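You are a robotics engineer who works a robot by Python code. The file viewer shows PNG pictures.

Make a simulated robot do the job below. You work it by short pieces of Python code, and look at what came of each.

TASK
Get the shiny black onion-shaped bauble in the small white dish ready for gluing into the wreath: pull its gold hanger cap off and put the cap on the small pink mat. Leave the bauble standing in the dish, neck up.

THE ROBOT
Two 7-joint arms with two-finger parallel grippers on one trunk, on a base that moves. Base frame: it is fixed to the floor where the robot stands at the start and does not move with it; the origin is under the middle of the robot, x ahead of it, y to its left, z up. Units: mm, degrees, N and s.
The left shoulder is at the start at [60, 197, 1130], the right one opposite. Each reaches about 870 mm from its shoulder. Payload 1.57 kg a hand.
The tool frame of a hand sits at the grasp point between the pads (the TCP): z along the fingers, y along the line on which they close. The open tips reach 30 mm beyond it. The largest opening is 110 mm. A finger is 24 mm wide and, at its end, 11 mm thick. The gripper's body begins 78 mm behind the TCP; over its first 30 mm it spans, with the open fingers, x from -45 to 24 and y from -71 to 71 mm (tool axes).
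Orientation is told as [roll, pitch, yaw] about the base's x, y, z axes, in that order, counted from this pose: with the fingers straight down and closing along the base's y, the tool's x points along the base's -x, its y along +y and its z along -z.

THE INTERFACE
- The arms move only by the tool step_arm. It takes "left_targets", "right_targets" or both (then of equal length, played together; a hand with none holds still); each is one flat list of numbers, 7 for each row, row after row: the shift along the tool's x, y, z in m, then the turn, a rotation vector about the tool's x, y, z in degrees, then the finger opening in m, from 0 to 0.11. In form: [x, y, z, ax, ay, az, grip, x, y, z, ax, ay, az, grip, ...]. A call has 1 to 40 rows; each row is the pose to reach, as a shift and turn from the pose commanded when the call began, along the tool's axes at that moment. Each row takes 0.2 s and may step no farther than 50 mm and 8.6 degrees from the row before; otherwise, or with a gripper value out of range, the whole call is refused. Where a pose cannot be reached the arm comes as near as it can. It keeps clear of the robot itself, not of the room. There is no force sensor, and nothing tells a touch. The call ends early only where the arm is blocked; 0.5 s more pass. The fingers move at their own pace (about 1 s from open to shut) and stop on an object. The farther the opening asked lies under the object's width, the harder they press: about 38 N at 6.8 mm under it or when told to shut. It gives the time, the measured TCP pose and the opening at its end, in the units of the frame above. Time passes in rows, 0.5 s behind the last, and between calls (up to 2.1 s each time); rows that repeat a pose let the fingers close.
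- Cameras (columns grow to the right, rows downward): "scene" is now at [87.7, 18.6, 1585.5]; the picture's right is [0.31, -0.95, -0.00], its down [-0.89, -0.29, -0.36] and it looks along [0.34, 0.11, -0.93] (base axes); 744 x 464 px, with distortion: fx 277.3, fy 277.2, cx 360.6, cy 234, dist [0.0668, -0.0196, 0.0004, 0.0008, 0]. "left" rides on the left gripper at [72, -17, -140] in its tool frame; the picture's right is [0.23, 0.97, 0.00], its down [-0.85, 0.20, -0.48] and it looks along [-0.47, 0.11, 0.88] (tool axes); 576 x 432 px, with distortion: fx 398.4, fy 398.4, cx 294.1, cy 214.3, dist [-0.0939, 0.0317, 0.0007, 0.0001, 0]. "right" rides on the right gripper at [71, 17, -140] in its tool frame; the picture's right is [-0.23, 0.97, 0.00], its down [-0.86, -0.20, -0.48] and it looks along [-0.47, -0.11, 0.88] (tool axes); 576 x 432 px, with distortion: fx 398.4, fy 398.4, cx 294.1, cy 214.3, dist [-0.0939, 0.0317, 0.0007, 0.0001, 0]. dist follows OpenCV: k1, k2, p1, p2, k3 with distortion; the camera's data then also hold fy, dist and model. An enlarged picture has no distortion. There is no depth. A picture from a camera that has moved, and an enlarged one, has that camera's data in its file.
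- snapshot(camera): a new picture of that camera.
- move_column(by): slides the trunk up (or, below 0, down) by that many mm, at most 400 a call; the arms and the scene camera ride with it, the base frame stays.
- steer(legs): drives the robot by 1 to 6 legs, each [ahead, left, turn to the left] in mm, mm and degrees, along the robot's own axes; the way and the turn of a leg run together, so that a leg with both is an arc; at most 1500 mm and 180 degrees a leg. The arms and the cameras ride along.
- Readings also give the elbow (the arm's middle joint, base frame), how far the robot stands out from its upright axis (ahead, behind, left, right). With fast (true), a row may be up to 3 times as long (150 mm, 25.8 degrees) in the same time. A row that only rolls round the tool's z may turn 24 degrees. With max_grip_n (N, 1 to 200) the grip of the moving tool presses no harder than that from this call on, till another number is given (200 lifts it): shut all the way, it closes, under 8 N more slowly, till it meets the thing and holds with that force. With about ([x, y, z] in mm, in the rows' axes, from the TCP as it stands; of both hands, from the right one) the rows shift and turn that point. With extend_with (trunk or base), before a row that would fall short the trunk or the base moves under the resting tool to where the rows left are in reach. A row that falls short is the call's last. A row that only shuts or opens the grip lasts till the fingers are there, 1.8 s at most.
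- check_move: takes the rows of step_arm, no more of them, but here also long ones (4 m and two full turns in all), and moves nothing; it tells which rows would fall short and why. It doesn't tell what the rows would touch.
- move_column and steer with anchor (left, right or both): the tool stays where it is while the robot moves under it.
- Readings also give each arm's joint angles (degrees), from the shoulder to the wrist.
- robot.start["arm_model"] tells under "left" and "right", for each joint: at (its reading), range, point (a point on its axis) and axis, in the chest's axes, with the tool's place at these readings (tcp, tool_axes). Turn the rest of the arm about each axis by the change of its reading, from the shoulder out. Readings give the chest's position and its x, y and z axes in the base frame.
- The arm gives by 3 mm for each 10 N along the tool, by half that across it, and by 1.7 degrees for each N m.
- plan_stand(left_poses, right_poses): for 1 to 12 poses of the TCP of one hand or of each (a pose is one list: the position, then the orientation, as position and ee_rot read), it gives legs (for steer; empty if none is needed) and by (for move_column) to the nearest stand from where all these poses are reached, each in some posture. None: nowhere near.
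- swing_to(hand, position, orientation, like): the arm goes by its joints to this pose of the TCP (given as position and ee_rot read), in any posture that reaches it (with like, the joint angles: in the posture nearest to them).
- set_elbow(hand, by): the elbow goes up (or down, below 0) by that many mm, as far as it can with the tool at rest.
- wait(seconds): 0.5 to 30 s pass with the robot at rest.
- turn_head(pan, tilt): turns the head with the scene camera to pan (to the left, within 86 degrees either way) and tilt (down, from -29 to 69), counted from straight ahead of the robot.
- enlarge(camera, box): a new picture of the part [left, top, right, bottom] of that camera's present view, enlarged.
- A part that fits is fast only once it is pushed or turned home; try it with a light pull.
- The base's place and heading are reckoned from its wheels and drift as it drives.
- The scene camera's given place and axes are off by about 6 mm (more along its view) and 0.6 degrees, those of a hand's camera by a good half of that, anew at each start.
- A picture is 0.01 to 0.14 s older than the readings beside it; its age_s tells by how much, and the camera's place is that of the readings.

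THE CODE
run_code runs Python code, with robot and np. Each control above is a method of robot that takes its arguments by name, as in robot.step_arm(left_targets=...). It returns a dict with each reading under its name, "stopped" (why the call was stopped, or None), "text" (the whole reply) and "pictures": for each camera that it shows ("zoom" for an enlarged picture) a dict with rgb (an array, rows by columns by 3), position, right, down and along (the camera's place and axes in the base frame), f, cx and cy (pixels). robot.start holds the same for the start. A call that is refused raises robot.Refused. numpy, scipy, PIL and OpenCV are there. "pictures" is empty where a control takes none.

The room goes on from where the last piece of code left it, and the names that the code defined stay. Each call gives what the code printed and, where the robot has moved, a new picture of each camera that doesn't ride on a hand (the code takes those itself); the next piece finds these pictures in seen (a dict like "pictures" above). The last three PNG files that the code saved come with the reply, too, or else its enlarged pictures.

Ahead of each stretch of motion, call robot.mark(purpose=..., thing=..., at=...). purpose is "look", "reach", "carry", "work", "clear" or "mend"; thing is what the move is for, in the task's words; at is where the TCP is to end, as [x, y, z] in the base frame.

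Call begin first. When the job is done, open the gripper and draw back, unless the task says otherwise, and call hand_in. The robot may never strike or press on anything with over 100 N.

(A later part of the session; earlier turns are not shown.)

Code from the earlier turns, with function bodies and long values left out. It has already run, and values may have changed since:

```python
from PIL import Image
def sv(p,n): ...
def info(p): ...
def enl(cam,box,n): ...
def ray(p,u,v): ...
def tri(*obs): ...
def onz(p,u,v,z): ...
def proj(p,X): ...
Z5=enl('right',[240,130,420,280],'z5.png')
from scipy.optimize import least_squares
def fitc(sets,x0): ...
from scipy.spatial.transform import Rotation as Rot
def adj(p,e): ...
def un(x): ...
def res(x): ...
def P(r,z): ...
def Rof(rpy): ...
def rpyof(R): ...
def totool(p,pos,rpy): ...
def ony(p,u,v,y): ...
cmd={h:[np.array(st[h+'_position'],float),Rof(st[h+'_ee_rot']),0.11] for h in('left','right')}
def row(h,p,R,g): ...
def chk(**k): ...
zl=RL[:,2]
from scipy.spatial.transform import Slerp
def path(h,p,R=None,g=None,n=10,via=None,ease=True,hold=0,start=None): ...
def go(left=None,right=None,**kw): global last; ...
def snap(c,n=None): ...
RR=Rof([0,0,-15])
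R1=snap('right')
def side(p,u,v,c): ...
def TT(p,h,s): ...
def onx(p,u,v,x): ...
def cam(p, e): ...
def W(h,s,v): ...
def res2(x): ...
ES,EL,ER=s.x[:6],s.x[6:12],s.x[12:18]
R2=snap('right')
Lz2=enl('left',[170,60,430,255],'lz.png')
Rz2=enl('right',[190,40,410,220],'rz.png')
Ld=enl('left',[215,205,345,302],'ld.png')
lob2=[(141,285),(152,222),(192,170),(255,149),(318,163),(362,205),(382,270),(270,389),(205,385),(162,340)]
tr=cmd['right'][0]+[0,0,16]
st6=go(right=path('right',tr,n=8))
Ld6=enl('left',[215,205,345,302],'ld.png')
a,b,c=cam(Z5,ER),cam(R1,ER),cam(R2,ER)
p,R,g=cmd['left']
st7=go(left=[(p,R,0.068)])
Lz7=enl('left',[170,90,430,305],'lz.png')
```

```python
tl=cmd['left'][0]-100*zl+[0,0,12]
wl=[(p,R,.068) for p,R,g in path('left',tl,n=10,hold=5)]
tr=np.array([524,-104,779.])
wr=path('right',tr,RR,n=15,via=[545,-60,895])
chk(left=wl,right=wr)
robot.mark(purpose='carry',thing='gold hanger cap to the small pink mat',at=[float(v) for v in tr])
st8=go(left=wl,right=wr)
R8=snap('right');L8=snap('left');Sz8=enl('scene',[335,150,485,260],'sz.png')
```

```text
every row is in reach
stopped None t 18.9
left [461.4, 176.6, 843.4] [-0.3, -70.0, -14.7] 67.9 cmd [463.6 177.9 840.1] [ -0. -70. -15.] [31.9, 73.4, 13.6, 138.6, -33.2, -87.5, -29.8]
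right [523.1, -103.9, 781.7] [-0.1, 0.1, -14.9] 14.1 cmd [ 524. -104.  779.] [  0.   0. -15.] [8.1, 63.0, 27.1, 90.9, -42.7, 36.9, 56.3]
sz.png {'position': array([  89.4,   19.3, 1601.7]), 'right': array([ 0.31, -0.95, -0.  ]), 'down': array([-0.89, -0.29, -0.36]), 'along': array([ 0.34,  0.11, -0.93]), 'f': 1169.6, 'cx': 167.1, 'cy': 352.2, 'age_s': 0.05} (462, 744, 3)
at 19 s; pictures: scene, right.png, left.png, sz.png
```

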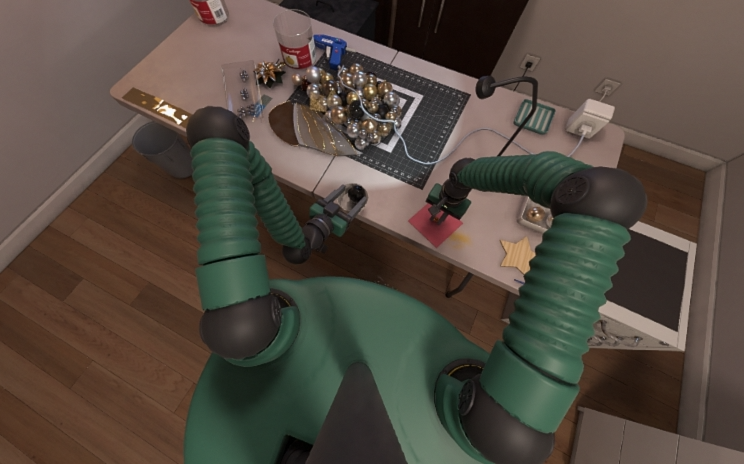

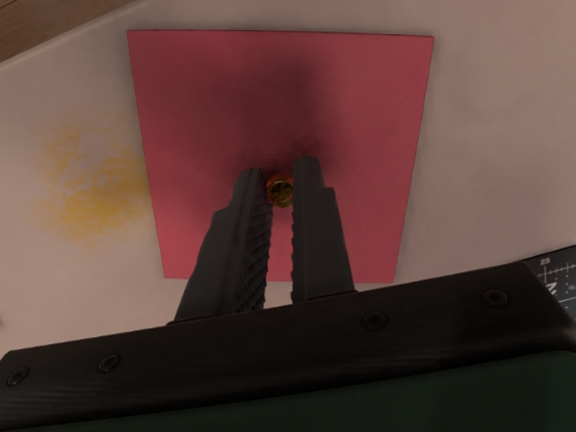

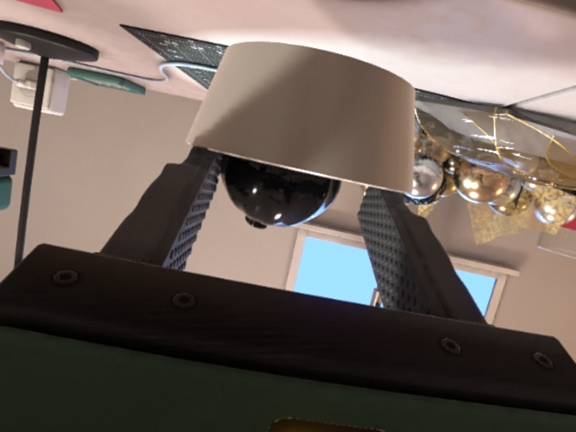

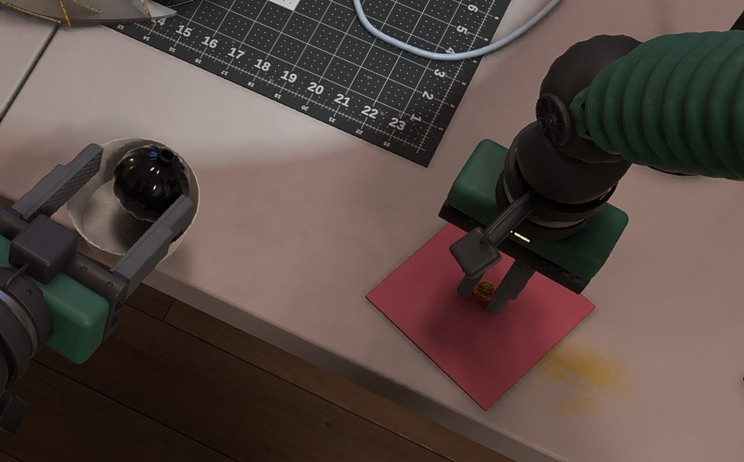

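```python
Sa=enl('scene',[325,172,381,218],'sa.png');La8=enl('left',[170,25,440,240],'la.png');Lb8=enl('left',[205,140,355,245],'lb.png')
print(st8['text'])
```

```text
sa.png {'position': array([  89.4,   19.3, 1601.7]), 'right': array([ 0.31, -0.95, -0.  ]), 'down': array([-0.89, -0.29, -0.36]), 'along': array([ 0.34,  0.11, -0.93]), 'f': 2790.6, 'cx': 448.3, 'cy': 622.5, 'age_s': 0.05} (462, 744, 3)
la.png {'position': array([306.5, 199.6, 822.5]), 'right': array([ 0.18,  0.96, -0.22]), 'down': array([-0.1 ,  0.23,  0.97]), 'along': array([ 0.98, -0.15,  0.14]), 'f': 782.1, 'cx': 265.4, 'cy': 384.0, 'age_s': 0.046} (435, 576, 3)
lb.png {'position': array([306.5, 199.6, 822.5]), 'right': array([ 0.18,  0.96, -0.22]), 'down': array([-0.1 ,  0.23,  0.97]), 'along': array([ 0.98, -0.15,  0.14]), 'f': 1519.0, 'cx': 342.4, 'cy': 301.5, 'age_s': 0.046} (435, 576, 3)
time: 18.9
left_position: [461.4, 176.6, 843.4]
left_ee_rot: [-0.3, -70.0, -14.7]
left_opening: 67.9
left_joint angles: [31.9, 73.4, 13.6, 138.6, -33.2, -87.5, -29.8]
left_elbow: [324.1, 354.7, 1199.6]
right_position: [523.1, -103.9, 781.7]
right_ee_rot: [-0.1, 0.1, -14.9]
right_opening: 14.1
right_joint angles: [8.1, 63.0, 27.1, 90.9, -42.7, 36.9, 56.3]
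right_elbow: [349.6, -222.2, 1258.6]
left joints allow a turn about the tool's z of: [170.0, -290.0]
right joints allow a turn about the tool's z of: [170.0, -240.0]
trunk travel left (down, up): [-641.0, 349.0]
robot x, y, heading: [0.0, -2.2, 0.2]
stands out: [580.0, 289.0, 425.0, 286.0]
chest position: [2.6, 0.4, 1145.2]
chest axes: [[1.0, 0.0, -0.0027], [0.0, 1.0, -0.0007], [0.0027, 0.0007, 1.0]]
head pan, tilt: [18.3, 68.8]
at 19 s; pictures: sa.png, la.png, lb.png
```

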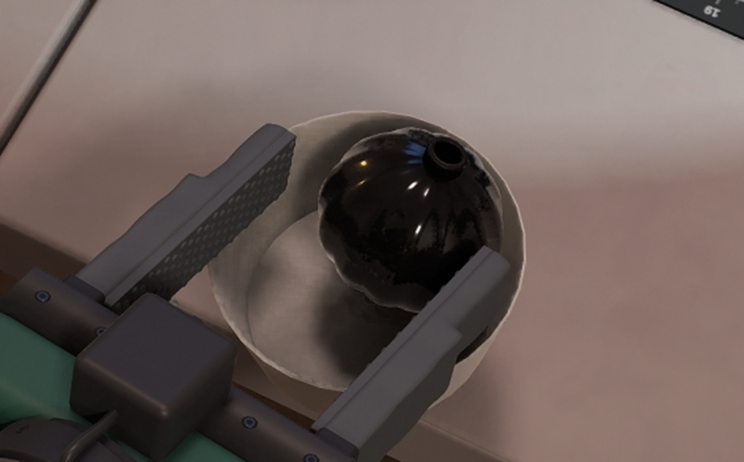

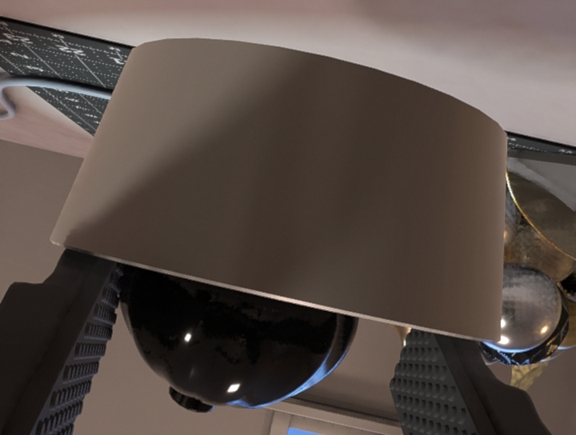

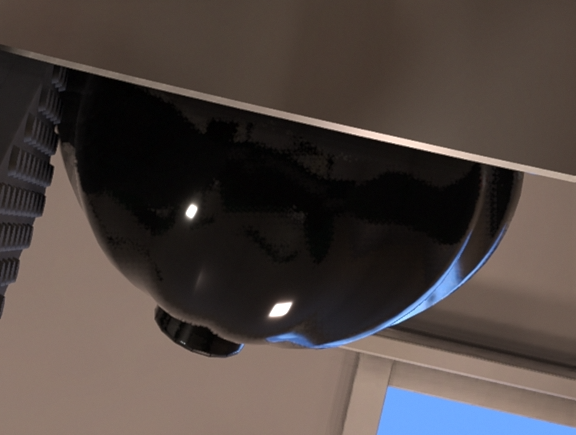

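```python
qs,qa,qb=cam(Sa,ES),cam(La8,EL),cam(Lb8,EL)
print('neck top',tri((qs,448,153),(qb,197,338)))
bs=[(318,205),(335,165),(370,135),(410,128),(480,168),(500,215),(322,240),(345,285),(385,307),(415,311)]
bl=[(60,130),(75,195),(105,255),(150,300),(300,349),(380,330),(450,293),(500,235),(521,180)]
def fitball(sets,x0):
    def f(x):return [np.linalg.norm(np.cross(x[:3]-o,d))-x[3] for p,pts in sets for o,d in[ray(p,*u) for u in pts]]
    s=least_squares(f,x0);return s.x,s.fun.round(1)
print(fitball([(qs,bs),(qb,bl)],[490,160,825,30]))
rs=[(360,111),(300,123),(440,128),(490,168),(520,225),(522,275),(215,290),(240,340),(290,376),(340,391)]
print(fitc([(qs,rs)],[478,173,826,50]))
for z in (822,826,830):
    X=np.array([onz(qs,*u,z) for u in rs]);s=least_squares(lambda x:np.hypot(X[:,0]-x[0],X[:,1]-x[1])-x[2],[478,173,50]);print(z,s.x,s.fun.round(1))
print('expected',np.array([569,149.4,779.5])+np.array(st8['left_position'])-st7['left_position'])
```

```text
neck top (array([502.5, 152.5, 859.6]), [1.0, 1.0])
(array([492.99, 161.75, 828.56,  28.43]), array([ 1.6,  1.6,  1.6,  0.7, -1.5, -1. ,  0.5,  0.3, -0.8, -0.9,  1.6,  1.1,  0.8,  0.2, -1.1, -1.8, -1.2, -0.9, -0.9]))
(array([  89.3,   18.3, 1600. ,    0. ]), array([ 0.,  0., -0., -0., -0.,  0., -0.,  0.,  0.,  0.]))
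822 [482.78 174.2   49.7 ] [ 0.3  0.5 -0.  -0.7 -0.2  0.5 -0.8  0.2  0.1  0.1]
826 [480.74 173.39  49.45] [ 0.2  0.5 -0.  -0.7 -0.1  0.4 -0.7  0.2  0.1  0.2]
830 [478.74 172.63  49.2 ] [ 0.3  0.5 -0.1 -0.6 -0.1  0.4 -0.8  0.2  0.   0.2]
expected [477.5 174.  825.9]
at 19 s; pictures: none, as the robot has not moved
```

```python
tl=np.array([554.4,153.6,793.9])
wl=[(p,R,.068) for p,R,g in path('left',tl,n=22,via=[556,153.2,838])]
robot.mark(purpose='mend',thing='small white dish: set it back where it stood',at=[552.9,152.0,797.0])
st9=go(left=wl)
Lz9=enl('left',[170,40,440,260],'lz.png');Sa9=enl('scene',[340,158,396,204],'sa.png');L9=snap('left')
```

```text
stopped None t 23.5
left [553.3, 152.2, 798.0] [-0.3, -70.1, -14.7] 67.9 cmd [554.4 153.6 793.9] [ -0. -70. -15.] [26.1, 78.5, 19.3, 118.9, -26.2, -74.6, -25.9]
right [523.2, -104.1, 781.7] [-0.1, 0.1, -14.9] 14.1 cmd [ 524. -104.  779.] [  0.   0. -15.] [8.3, 62.4, 27.3, 91.3, -42.5, 37.1, 56.2]
lz.png {'position': array([399. , 176. , 777.7]), 'right': array([ 0.18,  0.96, -0.21]), 'down': array([-0.1 ,  0.23,  0.97]), 'along': array([ 0.98, -0.15,  0.14]), 'f': 767.5, 'cx': 266.0, 'cy': 346.0, 'age_s': 0.031} (435, 576, 3)
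sa.png {'position': array([  89.7,   19.1, 1597.8]), 'right': array([ 0.31, -0.95, -0.  ]), 'down': array([-0.89, -0.29, -0.36]), 'along': array([ 0.34,  0.11, -0.93]), 'f': 2805.1, 'cx': 297.4, 'cy': 765.1, 'age_s': 0.035} (462, 744, 3)
at 24 s; pictures: scene, lz.png, sa.png, left.png
```

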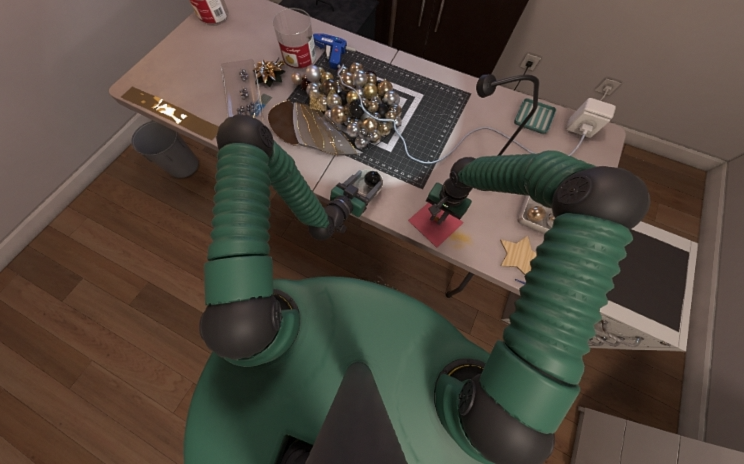

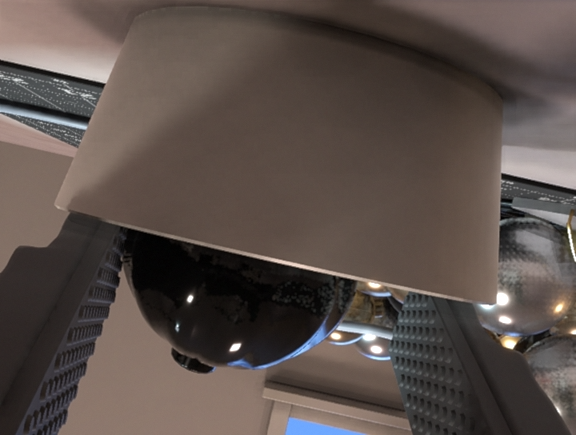

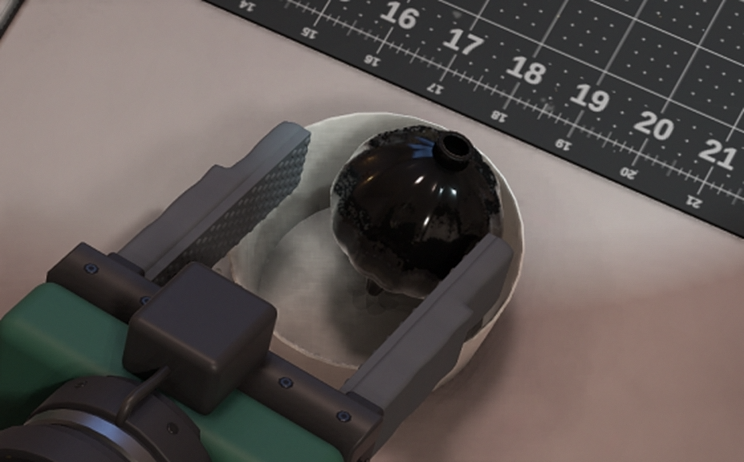

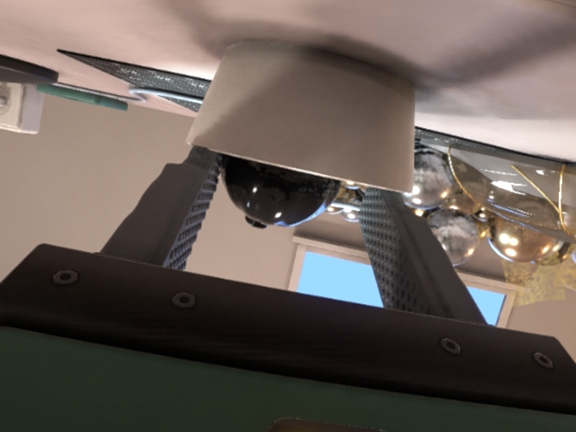

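```python
def boost(p,n,g=.55):
    a=(np.asarray(p['rgb'])/255.)**g;Image.fromarray((a*255).astype(np.uint8)).save(n)
Sb9=enl('scene',[360,178,378,192],'sb.png');boost(Sb9,'sb.png')
Lb9=enl('left',[200,15,430,110],'lb.png')
Lc9=enl('left',[205,140,355,245],'lc.png');boost(Lc9,'lc.png')
qs=cam(Sa9,ES)
print(onz(qs,374,293,741),onz(qs,374,293,744))
print('neck',tri((qs,456,145),(cam(Lc9,EL),197,338)))
```

```text
sb.png {'position': array([  89.7,   19.1, 1597.8]), 'right': array([ 0.31, -0.95, -0.  ]), 'down': array([-0.89, -0.29, -0.36]), 'along': array([ 0.34,  0.11, -0.93]), 'f': 4519.2, 'cx': 235.3, 'cy': 1028.0, 'age_s': 0.035} (462, 744, 3)
lb.png {'position': array([399. , 176. , 777.7]), 'right': array([ 0.18,  0.96, -0.21]), 'down': array([-0.1 ,  0.23,  0.97]), 'along': array([ 0.98, -0.15,  0.14]), 'f': 967.0, 'cx': 234.9, 'cy': 578.5, 'age_s': 0.031} (435, 576, 3)
lc.png {'position': array([399. , 176. , 777.7]), 'right': array([ 0.18,  0.96, -0.21]), 'down': array([-0.1 ,  0.23,  0.97]), 'along': array([ 0.98, -0.15,  0.14]), 'f': 1519.0, 'cx': 342.4, 'cy': 301.5, 'age_s': 0.031} (435, 576, 3)
[575.4 148.8 741. ] [573.7 148.4 744. ]
neck (array([594.3, 128.7, 814.7]), [0.4, 0.4])
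at 24 s; pictures: sb.png, lb.png, lc.png
```

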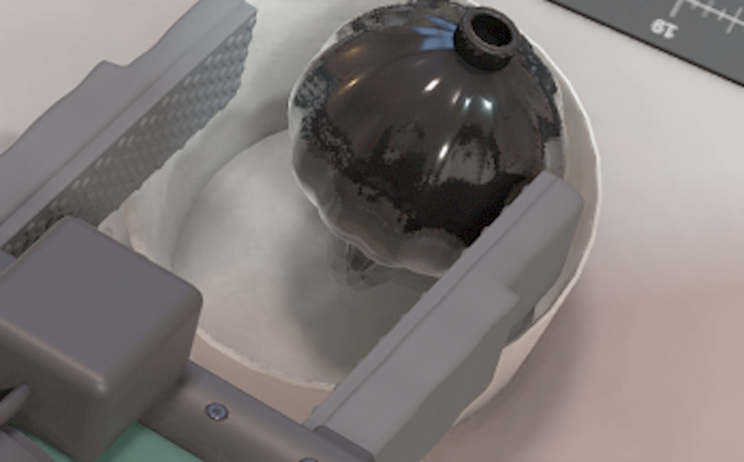

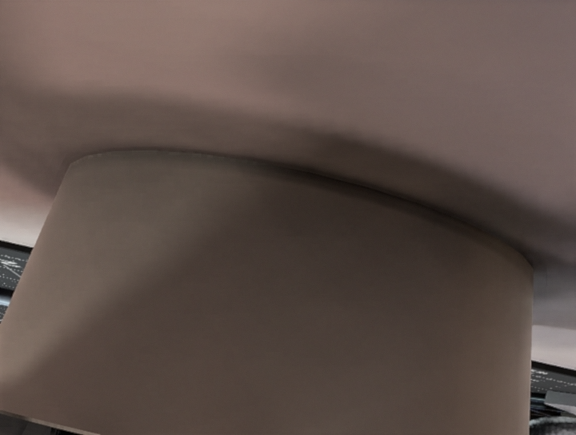

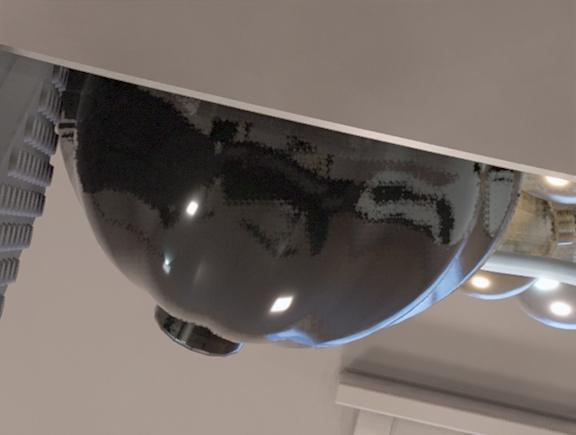

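```python
R9=snap('right');q=cam(R9,ER);a,b,c=cam(Z5,ER),cam(R1,ER),cam(R2,ER)
Rm=enl('right',[110,15,450,300],'rm.png')
Rc9=enl('right',[230,140,340,225],'rc.png');boost(Rc9,'rc.png')
print(tri((q,434,37),(a,484,146),(b,80,125),(c,40,148)),tri((q,395,283),(a,370,399),(b,110,259),(c,80,290)),tri((q,128,30),(a,174,60)),tri((q,163,278),(a,93,331)))
for z in(736,739,742):
    X=np.array([onz(q,*u,z) for u in[(434,37),(395,283),(163,278),(128,30)]]);print(z,np.linalg.norm(X-np.roll(X,1,0),axis=1),X.mean(0))
X=np.array([onz(a,*u,739) for u in[(484,146),(370,399),(93,331),(174,60)]]);print(np.linalg.norm(X-np.roll(X,1,0),axis=1))
```

```text
rm.png {'position': array([460.3, -68.1, 921.9]), 'right': array([ 0.47,  0.88, -0.  ]), 'down': array([ 0.78, -0.41,  0.48]), 'along': array([ 0.42, -0.23, -0.88]), 'f': 587.0, 'cx': 310.1, 'cy': 306.0, 'age_s': 0.04} (435, 576, 3)
rc.png {'position': array([460.3, -68.1, 921.9]), 'right': array([ 0.47,  0.88, -0.  ]), 'down': array([ 0.78, -0.41,  0.48]), 'along': array([ 0.42, -0.23, -0.88]), 'f': 2029.4, 'cx': 334.8, 'cy': 380.6, 'age_s': 0.04} (435, 576, 3)
(array([497.8, -16.1, 739. ]), [0.4, 0.6, 0.4, 0.4]) (array([610.6, -79. , 740.6]), [1.1, 1.1, 0.4, 0.3]) (array([ 434.5, -129.4,  738.7]), [0.5, 0.5]) (array([ 546.5, -192.6,  740.9]), [0.2, 0.2])
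736 [131.8  132.63 135.08 132.52] [ 523.92 -104.8   736.  ]
739 [129.66 130.49 132.84 130.32] [ 522.88 -104.12  739.  ]
742 [127.46 128.29 130.65 128.13] [ 521.77 -103.42  742.  ]
[129.79 130.27 130.04 129.83]
at 24 s; pictures: right.png, rm.png, rc.png
```

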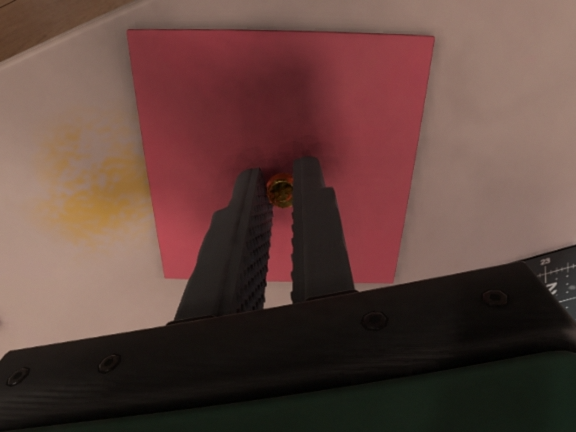

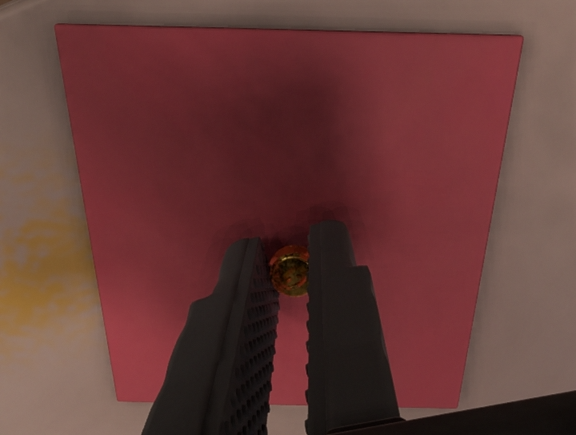

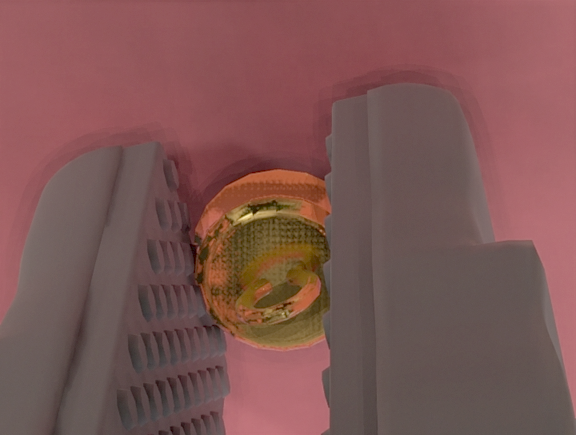

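```python
tr=cmd['right'][0]+[0,0,-11.3]
robot.mark(purpose='carry',thing='gold hanger cap onto the small pink mat',at=[523,-104,770.4])
w=path('right',tr,n=5,hold=1)
st10=go(right=w+[(tr,RR,.028)])
Rc10=enl('right',[230,140,340,225],'rc.png');boost(Rc10,'rc.png')
Sc10=enl('scene',[420,205,452,232],'sc.png')
```

```text
stopped None t 25.2
left [553.3, 151.6, 797.5] [-0.3, -70.1, -14.8] 67.9 cmd [554.4 153.6 793.9] [ -0. -70. -15.] [26.1, 78.6, 19.3, 118.8, -26.3, -74.6, -25.9]
right [523.4, -104.5, 773.0] [-0.1, -0.2, -14.9] 28.1 cmd [ 524.  -104.   767.7] [  0.   0. -15.] [7.8, 63.6, 26.5, 90.8, -43.0, 36.0, 56.5]
rc.png {'position': array([459.1, -71.4, 913. ]), 'right': array([ 0.47,  0.88, -0.  ]), 'down': array([ 0.77, -0.41,  0.48]), 'along': array([ 0.42, -0.23, -0.88]), 'f': 2029.4, 'cx': 334.8, 'cy': 380.6, 'age_s': 0.041} (435, 576, 3)
sc.png {'position': array([  88.4,   18.5, 1598. ]), 'right': array([ 0.31, -0.95, -0.  ]), 'down': array([-0.89, -0.29, -0.36]), 'along': array([ 0.34,  0.11, -0.93]), 'f': 4519.2, 'cx': -849.3, 'cy': 482.2, 'age_s': 0.036} (462, 744, 3)
at 25 s; pictures: scene, rc.png, sc.png
```

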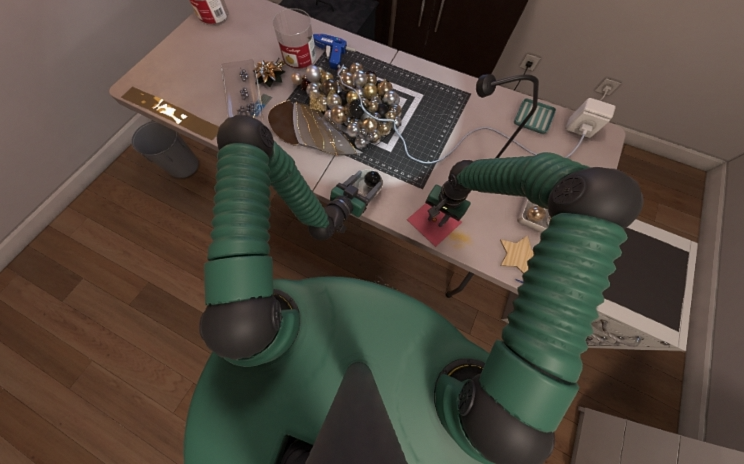

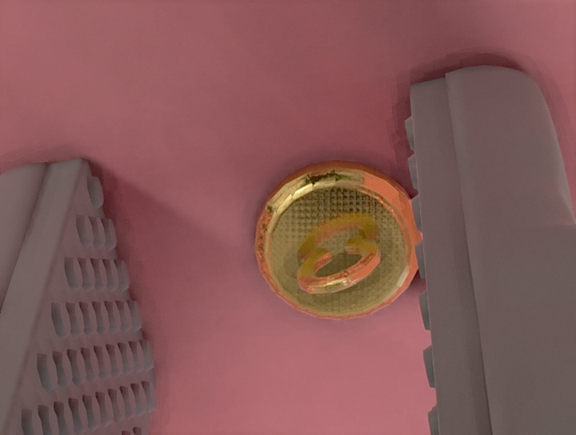

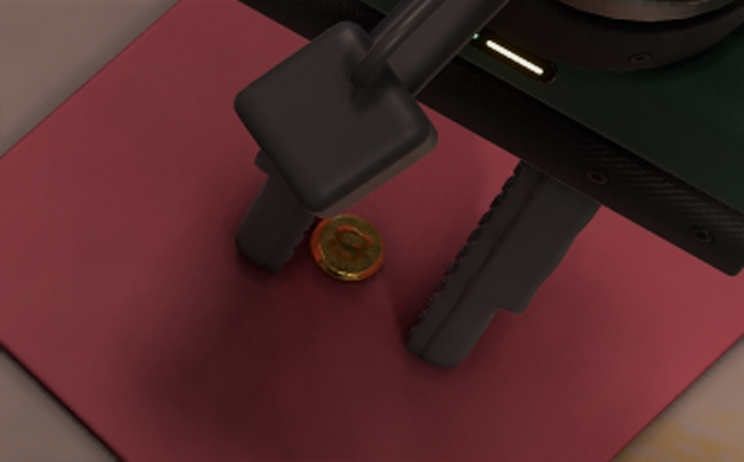

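```python
Rc11=enl('right',[230,140,340,225],'rc.png');boost(Rc11,'rc.png')
Sc11=enl('scene',[420,205,452,232],'sc.png');boost(Sc11,'sc.png')
print(tri((cam(Rc10,ER),340,247),(cam(Sc10,ES),348,246)))
```

```text
rc.png {'position': array([459.1, -71.4, 913. ]), 'right': array([ 0.47,  0.88, -0.  ]), 'down': array([ 0.77, -0.41,  0.48]), 'along': array([ 0.42, -0.23, -0.88]), 'f': 2029.4, 'cx': 334.8, 'cy': 380.6, 'age_s': 0.041} (435, 576, 3)
sc.png {'position': array([  88.4,   18.5, 1598. ]), 'right': array([ 0.31, -0.95, -0.  ]), 'down': array([-0.89, -0.29, -0.36]), 'along': array([ 0.34,  0.11, -0.93]), 'f': 4519.2, 'cx': -849.3, 'cy': 482.2, 'age_s': 0.036} (462, 744, 3)
(array([523.7, -99.5, 749.1]), [0.7, 0.7])
at 25 s; pictures: rc.png, sc.png
```

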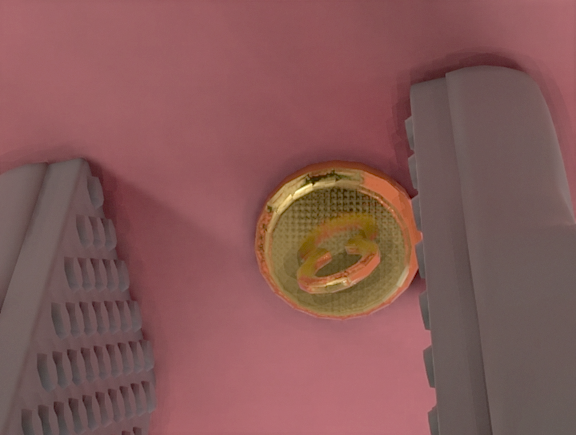

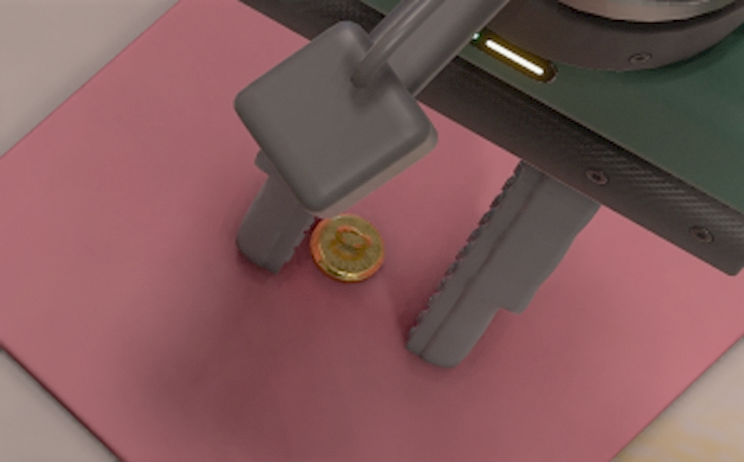

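```python
N=np.array([594.3,128.7,814.2]);a=np.array([21,-19.6,70.]);a/=np.linalg.norm(a)
def neckR(a,psi,m):
    y0=Rot.from_euler('z',psi,degrees=True).apply([0,1,0]);y=y0-(y0@a)*a;y/=np.linalg.norm(y)
    up=Rot.from_rotvec(-np.radians(m)*y).apply(a);z=-up;x=np.cross(y,z)
    return np.array([x,y,z]).T
for psi in(-15,-5):
  for m in(10,14):
    R=neckR(a,psi,m);p=N-25*R[:,2]
    Rc_=Rot.align_vectors([[0,0,1]],[a])[0].as_matrix()
    Re=Rc_@R;pe=np.array([572,148,820])-25*Re[:,2]
    print(psi,m,rpyof(R),rpyof(Re))
    chk(right=[(cmd['right'][0]+[0,0,90],RR,.034),(p-25*R[:,2],R,.034),(p,R,.03),(pe,Re,.03)])
```

```text
-15 10 [  9.81  10.07 -16.8 ] [ -0.   -10.   -16.81]
right hand would fall short: row 3 (row 3: the arm is stretched; short by 25.0 mm and 0.0 degrees; another posture of the arm reaches the last pose; with extend_with the robot looks for a place from which the rows are in reach)
-15 14 [  9.71   6.12 -17.49] [ -0.   -14.   -16.81]
every row is in reach
-5 10 [12.99  8.18 -7.35] [ -0.   -10.    -7.14]
every row is in reach
-5 14 [12.89  4.28 -8.25] [ -0.   -14.    -7.14]
every row is in reach
at 25 s; pictures: scene
```

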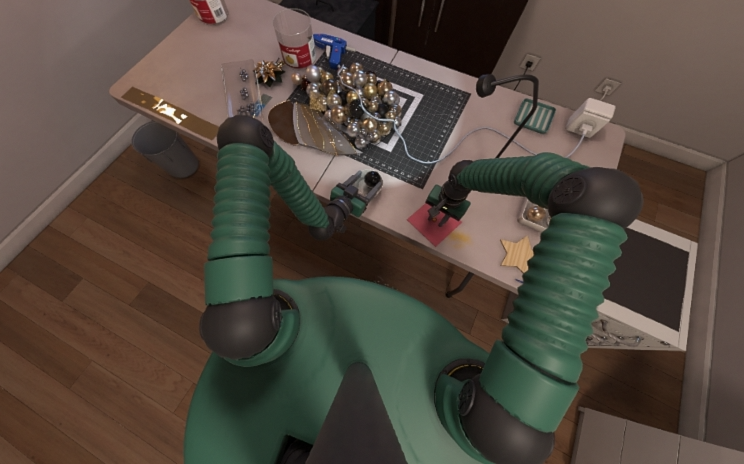

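```python
RN=neckR(a,-5,13);ph=N-(30+18)*RN[:,2]
w1=[(p,R,.028) for p,R,g in path('right',cmd['right'][0]+[0,0,26],n=4,ease=False)]
w1=[(cmd['right'][0]+[0,0,dz],RR,.028) for dz in(3,10,22)]
w2=[]
p0=w1[-1][0];via=np.array([527,-100,885.]);sl=Slerp([0,1],Rot.from_matrix([RR,RN]))
for i in range(1,15):
    t=i/14;s=0.9*(t**3-2*t*t+t)+(3*t*t-2*t**3)
    w2.append(((1-s)**2*p0+2*s*(1-s)*via+s*s*ph,sl(min(s,1)).as_matrix(),.028))
chk(right=w1+w2)
robot.mark(purpose='mend',thing='black bauble: reach its neck to stand it upright',at=[float(v) for v in ph])
st11=go(right=w1+w2)
R11=snap('right');Lz11=enl('left',[190,130,370,300],'lz.png');boost(Lz11,'lz.png',.7);Rz11=enl('right',[190,70,390,220],'rz.png');boost(Rz11,'rz.png',.7)
```

```text
every row is in reach
stopped None t 29.1
left [553.3, 152.5, 798.2] [-0.3, -70.1, -14.7] 67.9 cmd [554.4 153.6 793.9] [ -0. -70. -15.] [26.0, 79.2, 19.2, 118.4, -26.4, -74.8, -25.9]
right [596.1, 117.4, 862.3] [12.6, 5.3, -8.1] 28.1 cmd [597.  117.5 860.8] [12.9  5.3 -8. ] [-11.8, 79.1, 42.4, 40.7, -31.0, 65.3, 43.1]
lz.png {'position': array([398.6, 176. , 776.4]), 'right': array([ 0.18,  0.96, -0.22]), 'down': array([-0.1 ,  0.24,  0.97]), 'along': array([ 0.98, -0.15,  0.14]), 'f': 1009.0, 'cx': 324.3, 'cy': 215.8, 'age_s': 0.051} (435, 576, 3)
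rz.png {'position': array([ 537.6,  113.6, 1010. ]), 'right': array([0.38, 0.91, 0.19]), 'down': array([ 0.84, -0.42,  0.34]), 'along': array([ 0.39,  0.03, -0.92]), 'f': 1126.3, 'cx': 299.9, 'cy': 417.4, 'age_s': 0.026} (435, 576, 3)
at 29 s; pictures: scene, right.png, lz.png, rz.png
```

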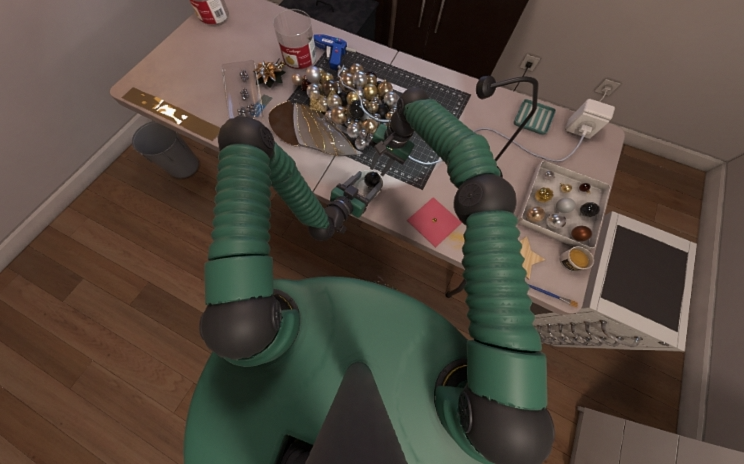

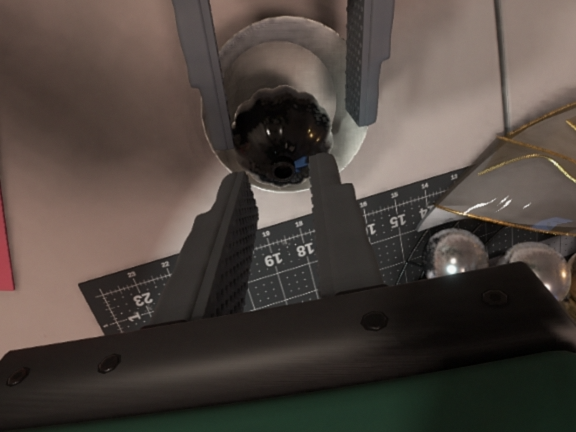

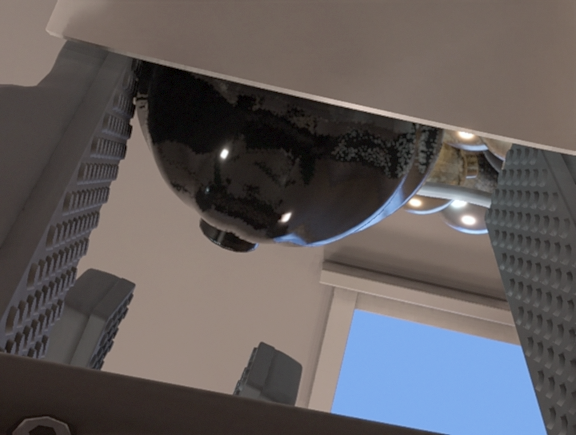

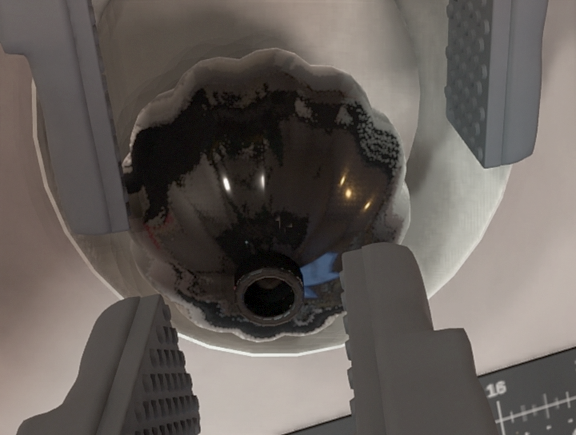

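```python
from scipy.interpolate import PchipInterpolator
qd=cam(Ld6,EL);Bx=np.array([571.7,149,784])
print('neck',[side(qd,*u,Bx) for u in[(229,183),(351,207),(237,141),(358,166)]])
qz=cam(Lz7,EL);print([side(qz,*u,Bx) for u in[(149,138),(146,160),(148,185),(157,215),(175,248),(200,277),(222,293),(412,205),(405,222),(390,247),(365,275),(330,297),(295,305),(222,314),(277,324)]])
Sz11=enl('scene',[360,168,386,190],'sz.png');boost(Sz11,'sz.png',.6)
Ly11=enl('left',[225,195,305,255],'ly.png');boost(Ly11,'ly.png',.6)
```

```text
neck [(-7.3, 817.2), (5.5, 816.9), (-7.4, 812.7), (5.3, 812.5)]
[(-31.4, 782.0), (-31.1, 786.8), (-29.6, 792.1), (-26.3, 798.3), (-20.9, 804.7), (-14.0, 809.9), (-8.4, 812.3), (28.5, 783.6), (27.9, 787.6), (26.0, 793.8), (22.0, 801.2), (15.5, 807.8), (8.3, 811.4), (-7.4, 817.1), (5.3, 816.6)]
sz.png {'position': array([  89.6,   20.1, 1601.5]), 'right': array([ 0.31, -0.95,  0.  ]), 'down': array([-0.89, -0.29, -0.36]), 'along': array([ 0.34,  0.11, -0.93]), 'f': 4519.2, 'cx': 170.5, 'cy': 1124.9, 'age_s': 0.021} (462, 744, 3)
ly.png {'position': array([398.6, 176. , 776.4]), 'right': array([ 0.18,  0.96, -0.22]), 'down': array([-0.1 ,  0.24,  0.97]), 'along': array([ 0.98, -0.15,  0.14]), 'f': 2862.0, 'cx': 497.8, 'cy': 140.4, 'age_s': 0.051} (435, 576, 3)
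at 29 s; pictures: sz.png, ly.png
```

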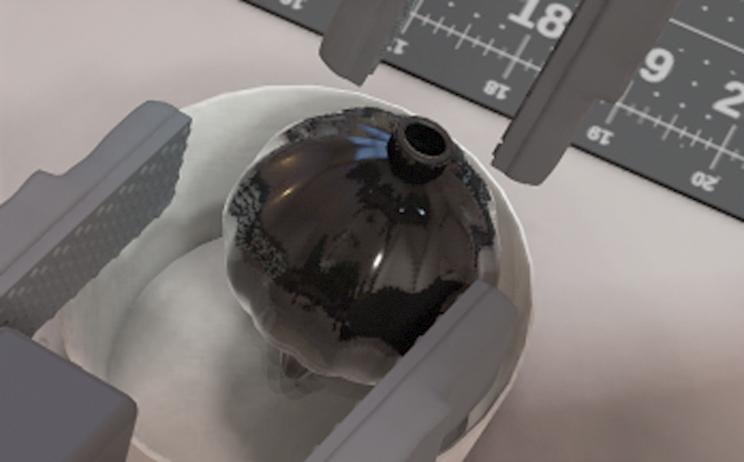

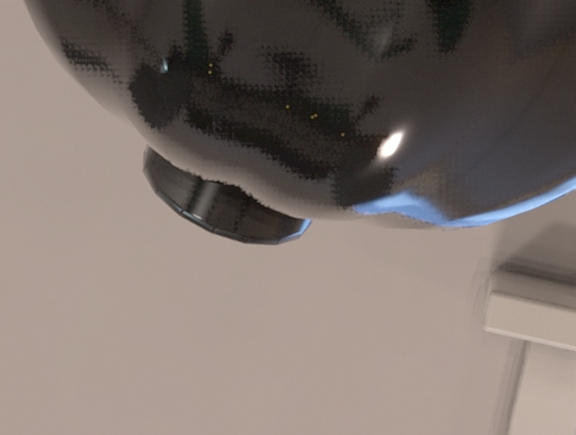

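```python
HH=np.array([-26,-20,-15,-10,-5,0,3.3,8.6,14.8,17.7,21.2,24.3,26.4,27.9,28.9]);RRp=np.array([11,19.5,24,27.3,29.4,30.2,30,28.4,25.1,23,19.8,16.3,12.9,9.4,6.4])
hs=np.linspace(-26,28.9,220);rsp=PchipInterpolator(HH,RRp)(hs)
def sil(o,d,C,ax):
    # signed gap between ray and body of revolution
    t0=(C-o)@d;t=t0+np.linspace(-35,35,281);X=o+t[:,None]*d-C;h=X@ax;r=np.linalg.norm(X-h[:,None]*ax,axis=1)
    dd=np.hypot(h[:,None]-hs,r[:,None]-rsp).min(1)
    ins=(h>hs[0])&(h<hs[-1])&(r<np.interp(h,hs,rsp))
    return np.where(ins,-dd,dd).min()
def axof(t):
    v=np.array([np.tan(np.radians(t[0])),np.tan(np.radians(t[1])),1]);return v/np.linalg.norm(v)
def fitpose(sils,necks,x0,HN=33.5):
    S=[ray(p,*u) for p,pts in sils for u in pts];Nn=[ray(p,*u) for p,u in necks]
    def f(x):
        C=x[:3];ax=axof(x[3:5]);r=[sil(o,d,C,ax)/.5 for o,d in S]
        for o,d in Nn:r+=list(np.cross(C+HN*ax-o,d)/.3)
        return np.array(r)
    s=least_squares(f,x0,diff_step=None,x_scale=1,method='lm',jac=lambda x:np.array([(f(x+e)-f(x-e))/.2 for e in np.eye(5)*.1]).T)
    C=s.x[:3];ax=axof(s.x[3:5]);print('centre',C,'tilt xy',s.x[3:5],'total',np.degrees(np.arccos(ax[2])).round(1),'neck top',C+HN*ax,'foot',C-42*ax,'\n',s.fun.round(1));return C,ax
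qr,ql,qy,qs=cam(Rz11,ER),cam(Lz11,EL),cam(Ly11,EL),cam(Sz11,ES)
sr=[(140,113),(205,62),(275,48),(340,72),(390,122),(410,215),(135,240),(165,295),(215,333),(280,338)]
sl_=[(140,125),(155,165),(180,200),(310,245),(360,228),(400,205),(425,175),(442,135)]
C,ax=fitpose([(qr,sr),(ql,sl_)],[(qr,(270,296)),(qy,(226,196))],np.array([585,138,783,16,-15.]))
print('scene neck',proj(qs,C+33.5*ax),'foot',proj(qs,C-42*ax))
print('neck in right tool',Rof(st11['right_ee_rot']).T@(C+33.5*ax-st11['right_position']),'axis',Rof(st11['right_ee_rot']).T@ax)
T=TT(qr,'right',st11);print('own tips',onz(T,161,294,30),onz(T,341,253,30))
T=TT(ql,'right',st11);print('tips by left',onx(T,135,285,-10.8),onx(T,260,342,-10.8))
# same fit on the upright bauble before it was touched
C0,ax0=fitpose([(cam(Rz2,ER),lob2),(cam(Lz2,EL),[(134,240),(140,290),(160,335),(195,372),(345,380),(385,358),(412,325),(426,285)])],[(cam(Rz2,ER),(255,329)),(cam(Ld,EL),(285.5,213.5))],np.array([571,149,783,0,0.]),HN=36.2)
```

```text
centre [585.   137.99 780.89] tilt xy [ 17.47 -15.59] total 22.8 neck top [594.72 129.37 811.77] foot [572.81 148.8  742.18] 
 [-2.2 -1.5  0.6  0.4  1.1  1.9 -7.4 -4.2 -0.9 -0.9  1.8  2.   1.4 -1.2 -2.9 -3.  -4.3 -4.   4.  -2.   1.1  0.4 -1.5 -4.3]
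scene neck [[425.73 143.57]] foot [[292.26 380.98]]
neck in right tool [-1.63  0.34 51.92] axis [-0.24 -0.   -0.97]
own tips [ 11.  -12.6  30. ] [11.3 17.  30. ]
tips by left [-10.8 -15.   29.6] [-10.8  14.7  29.7]
centre [572.14 148.88 783.42] tilt xy [-1.84 -0.23] total 1.9 neck top [570.97 148.74 819.6 ] foot [573.49 149.05 741.44] 
 [-2.4 -2.6 -0.5  0.4  1.   0.4  0.2 -2.6  1.3 -2.2  0.4  1.3  1.7  0.6 -2.2 -0.4 -1.  -2.3  1.8 -0.3  0.7  0.2 -1.1 -1.4]
at 29 s; pictures: none, as the robot has not moved
```

```python
def rel(pr,ur,tipsr,pl,ul,tipsl,s,op):
    # shift each camera so that the right fingertips fall on their known places; result in the right tool frame
    h=op/2+.9
    Tr,Tl=TT(cam(pr,ER),'right',s),TT(cam(pl,EL),'right',s);out=[]
    for T,tips,xx in((Tr,tipsr,10.9),(Tl,tipsl,-10.9)):
        e=np.zeros(3)
        for uv,yy in zip(tips,(-h,h)):
            o,d=ray(T,*uv);v=np.array([xx,yy,30])-o;e+=(v-(v@d)*d)/2
        T['position']=T['position']+e;print(' shift',e)
    return Tr,Tl,tri((Tr,*ur),(Tl,*ul))
Tr,Tl,n=rel(Rz11,(270,296),[(161,294),(341,253)],Lz11,(228,234),[(135,285),(260,342)],st11,28.1);print(n)
print(proj(ql,ray(qy,226,196)[0]+200*ray(qy,226,196)[1]))
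C,ax=fitpose([(Tr,sr),(Tl,sl_)],[(Tr,(270,296)),(Tl,(228,234))],np.array([5,0,84,13,0.]),HN=-33.5) if False else (None,None)
```

```text
shift [-0.14 -2.1  -0.34]
 shift [-0.13  0.17  0.34]
(array([-2.1, -0.7, 51.7]), [0.2, 0.2])
[[228.47 235.43]]
at 29 s; pictures: none, as the robot has not moved
```

```python
tr=cmd['right'][0]+RN@np.array([-1.5,-0.7,24.8])
robot.mark(purpose='mend',thing='black bauble: grip its neck',at=[float(v) for v in tr])
st12=go(right=[(p,R,.022) for p,R,g in path('right',tr,n=7)])
Lz12=enl('left',[200,175,320,265],'lz.png');boost(Lz12,'lz.png',.6);Rz12=enl('right',[210,110,360,225],'rz.png');boost(Rz12,'rz.png',.6)
Sz12=enl('scene',[360,168,386,190],'sz.png');boost(Sz12,'sz.png',.6)
```

```text
stopped None t 31.8
left [553.3, 152.5, 798.2] [-0.3, -70.1, -14.7] 67.9 cmd [554.4 153.6 793.9] [ -0. -70. -15.] [26.0, 79.2, 19.2, 118.4, -26.4, -74.8, -25.9]
right [595.9, 123.2, 839.5] [12.6, 5.1, -8.1] 21.9 cmd [597.  122.4 836.4] [12.9  5.3 -8. ] [-13.3, 82.2, 41.6, 37.8, -31.0, 64.2, 42.4]
lz.png {'position': array([398.7, 176. , 776.4]), 'right': array([ 0.18,  0.96, -0.22]), 'down': array([-0.1 ,  0.24,  0.97]), 'along': array([ 0.98, -0.15,  0.14]), 'f': 1901.8, 'cx': 452.1, 'cy': 190.1, 'age_s': 0.052} (435, 576, 3)
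rz.png {'position': array([536.9, 117.5, 985.2]), 'right': array([0.38, 0.91, 0.19]), 'down': array([ 0.84, -0.42,  0.35]), 'along': array([ 0.4 ,  0.03, -0.92]), 'f': 1492.2, 'cx': 322.5, 'cy': 395.0, 'age_s': 0.027} (435, 576, 3)
sz.png {'position': array([  89.5,   20.1, 1601.5]), 'right': array([ 0.31, -0.95,  0.  ]), 'down': array([-0.89, -0.29, -0.36]), 'along': array([ 0.34,  0.11, -0.93]), 'f': 4519.2, 'cx': 170.5, 'cy': 1124.9, 'age_s': 0.022} (462, 744, 3)
at 32 s; pictures: scene, lz.png, rz.png, sz.png
```

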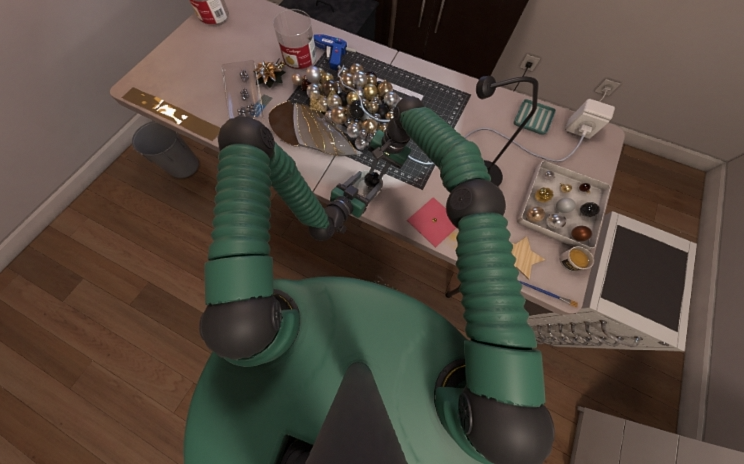

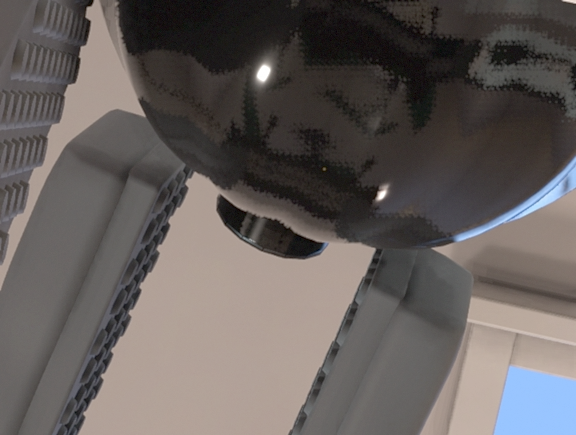

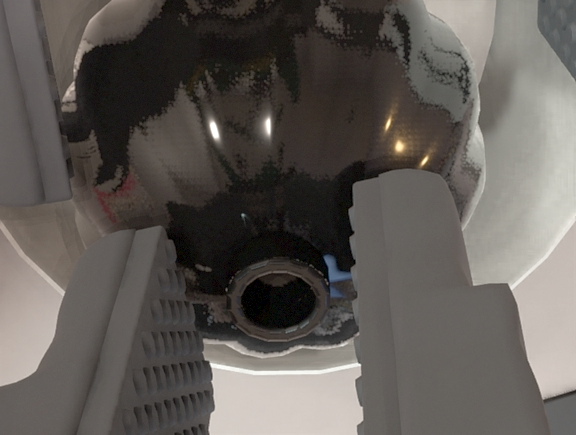

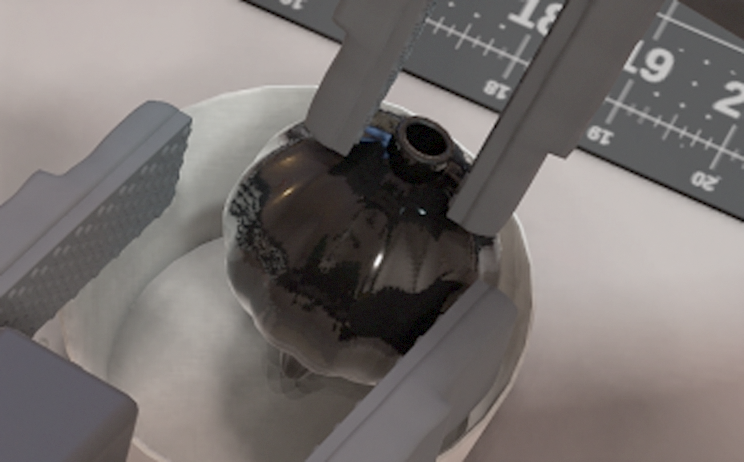

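```python
def shifted(p,E,s,h,obs):
    T=TT(cam(p,E),h,s);e=np.zeros(3)
    for uv,X in obs:
        o,d=ray(T,*uv);v=np.array(X,float)-o;k=v-(v@d)*d;print('  ',k);e+=k/len(obs)
    T['position']=T['position']+e;return T
h=21.9/2+.9
Tr=shifted(Rz12,ER,st12,'right',[((165,226),(10.9,-h,30)),((353,183),(10.9,h,30))])
Tl=shifted(Lz12,EL,st12,'right',[((158,185),(10.9,-h,30)),((404,298),(10.9,h,30))])
print(tri((Tr,279,298),(Tl,272,226)))
```

```text
[ 0.03 -0.55 -0.1 ]
   [-0.25 -0.03 -0.1 ]
   [-0.14  1.34  0.02]
   [-0.07 -2.35 -0.11]
(array([-0.6, -1.1, 27.9]), [0.9, 0.9])
at 32 s; pictures: none, as the robot has not moved
```

```python
tr=cmd['right'][0]+RN@np.array([0,-0.2,1.4])
robot.mark(purpose='mend',thing='black bauble: grip its neck',at=[float(v) for v in tr])
st13=go(right=[(tr,RN,.022),(tr,RN,.022),(tr,RN,0.0)],max_grip_n=7)
Lz13=enl('left',[200,175,320,265],'lz.png');boost(Lz13,'lz.png',.6);Rz13=enl('right',[190,70,390,220],'rz.png');boost(Rz13,'rz.png',.6)
Sz13=enl('scene',[360,168,386,190],'sz.png');boost(Sz13,'sz.png',.6)
```

```text
stopped None t 33.7
left [553.3, 152.5, 798.2] [-0.3, -70.1, -14.7] 67.9 cmd [554.4 153.6 793.9] [ -0. -70. -15.] [26.0, 79.2, 19.2, 118.4, -26.4, -74.8, -25.9]
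right [595.3, 123.4, 836.7] [12.8, 5.2, -8.2] 12.0 cmd [596.9 122.5 835. ] [12.9  5.3 -8. ] [-13.4, 82.7, 41.6, 37.2, -30.8, 64.3, 42.0]
lz.png {'position': array([398.7, 176. , 776.4]), 'right': array([ 0.18,  0.96, -0.22]), 'down': array([-0.1 ,  0.24,  0.97]), 'along': array([ 0.98, -0.15,  0.14]), 'f': 1901.8, 'cx': 452.1, 'cy': 190.1, 'age_s': 0.036} (435, 576, 3)
rz.png {'position': array([535.9, 117.4, 984.3]), 'right': array([0.38, 0.91, 0.19]), 'down': array([ 0.84, -0.42,  0.34]), 'along': array([ 0.39,  0.03, -0.92]), 'f': 1126.3, 'cx': 299.9, 'cy': 417.4, 'age_s': 0.044} (435, 576, 3)
sz.png {'position': array([  89.6,   20.2, 1601.5]), 'right': array([ 0.31, -0.95,  0.  ]), 'down': array([-0.89, -0.29, -0.36]), 'along': array([ 0.34,  0.11, -0.93]), 'f': 4519.2, 'cx': 170.5, 'cy': 1124.9, 'age_s': 0.04} (462, 744, 3)
at 34 s; pictures: scene, lz.png, rz.png, sz.png
```

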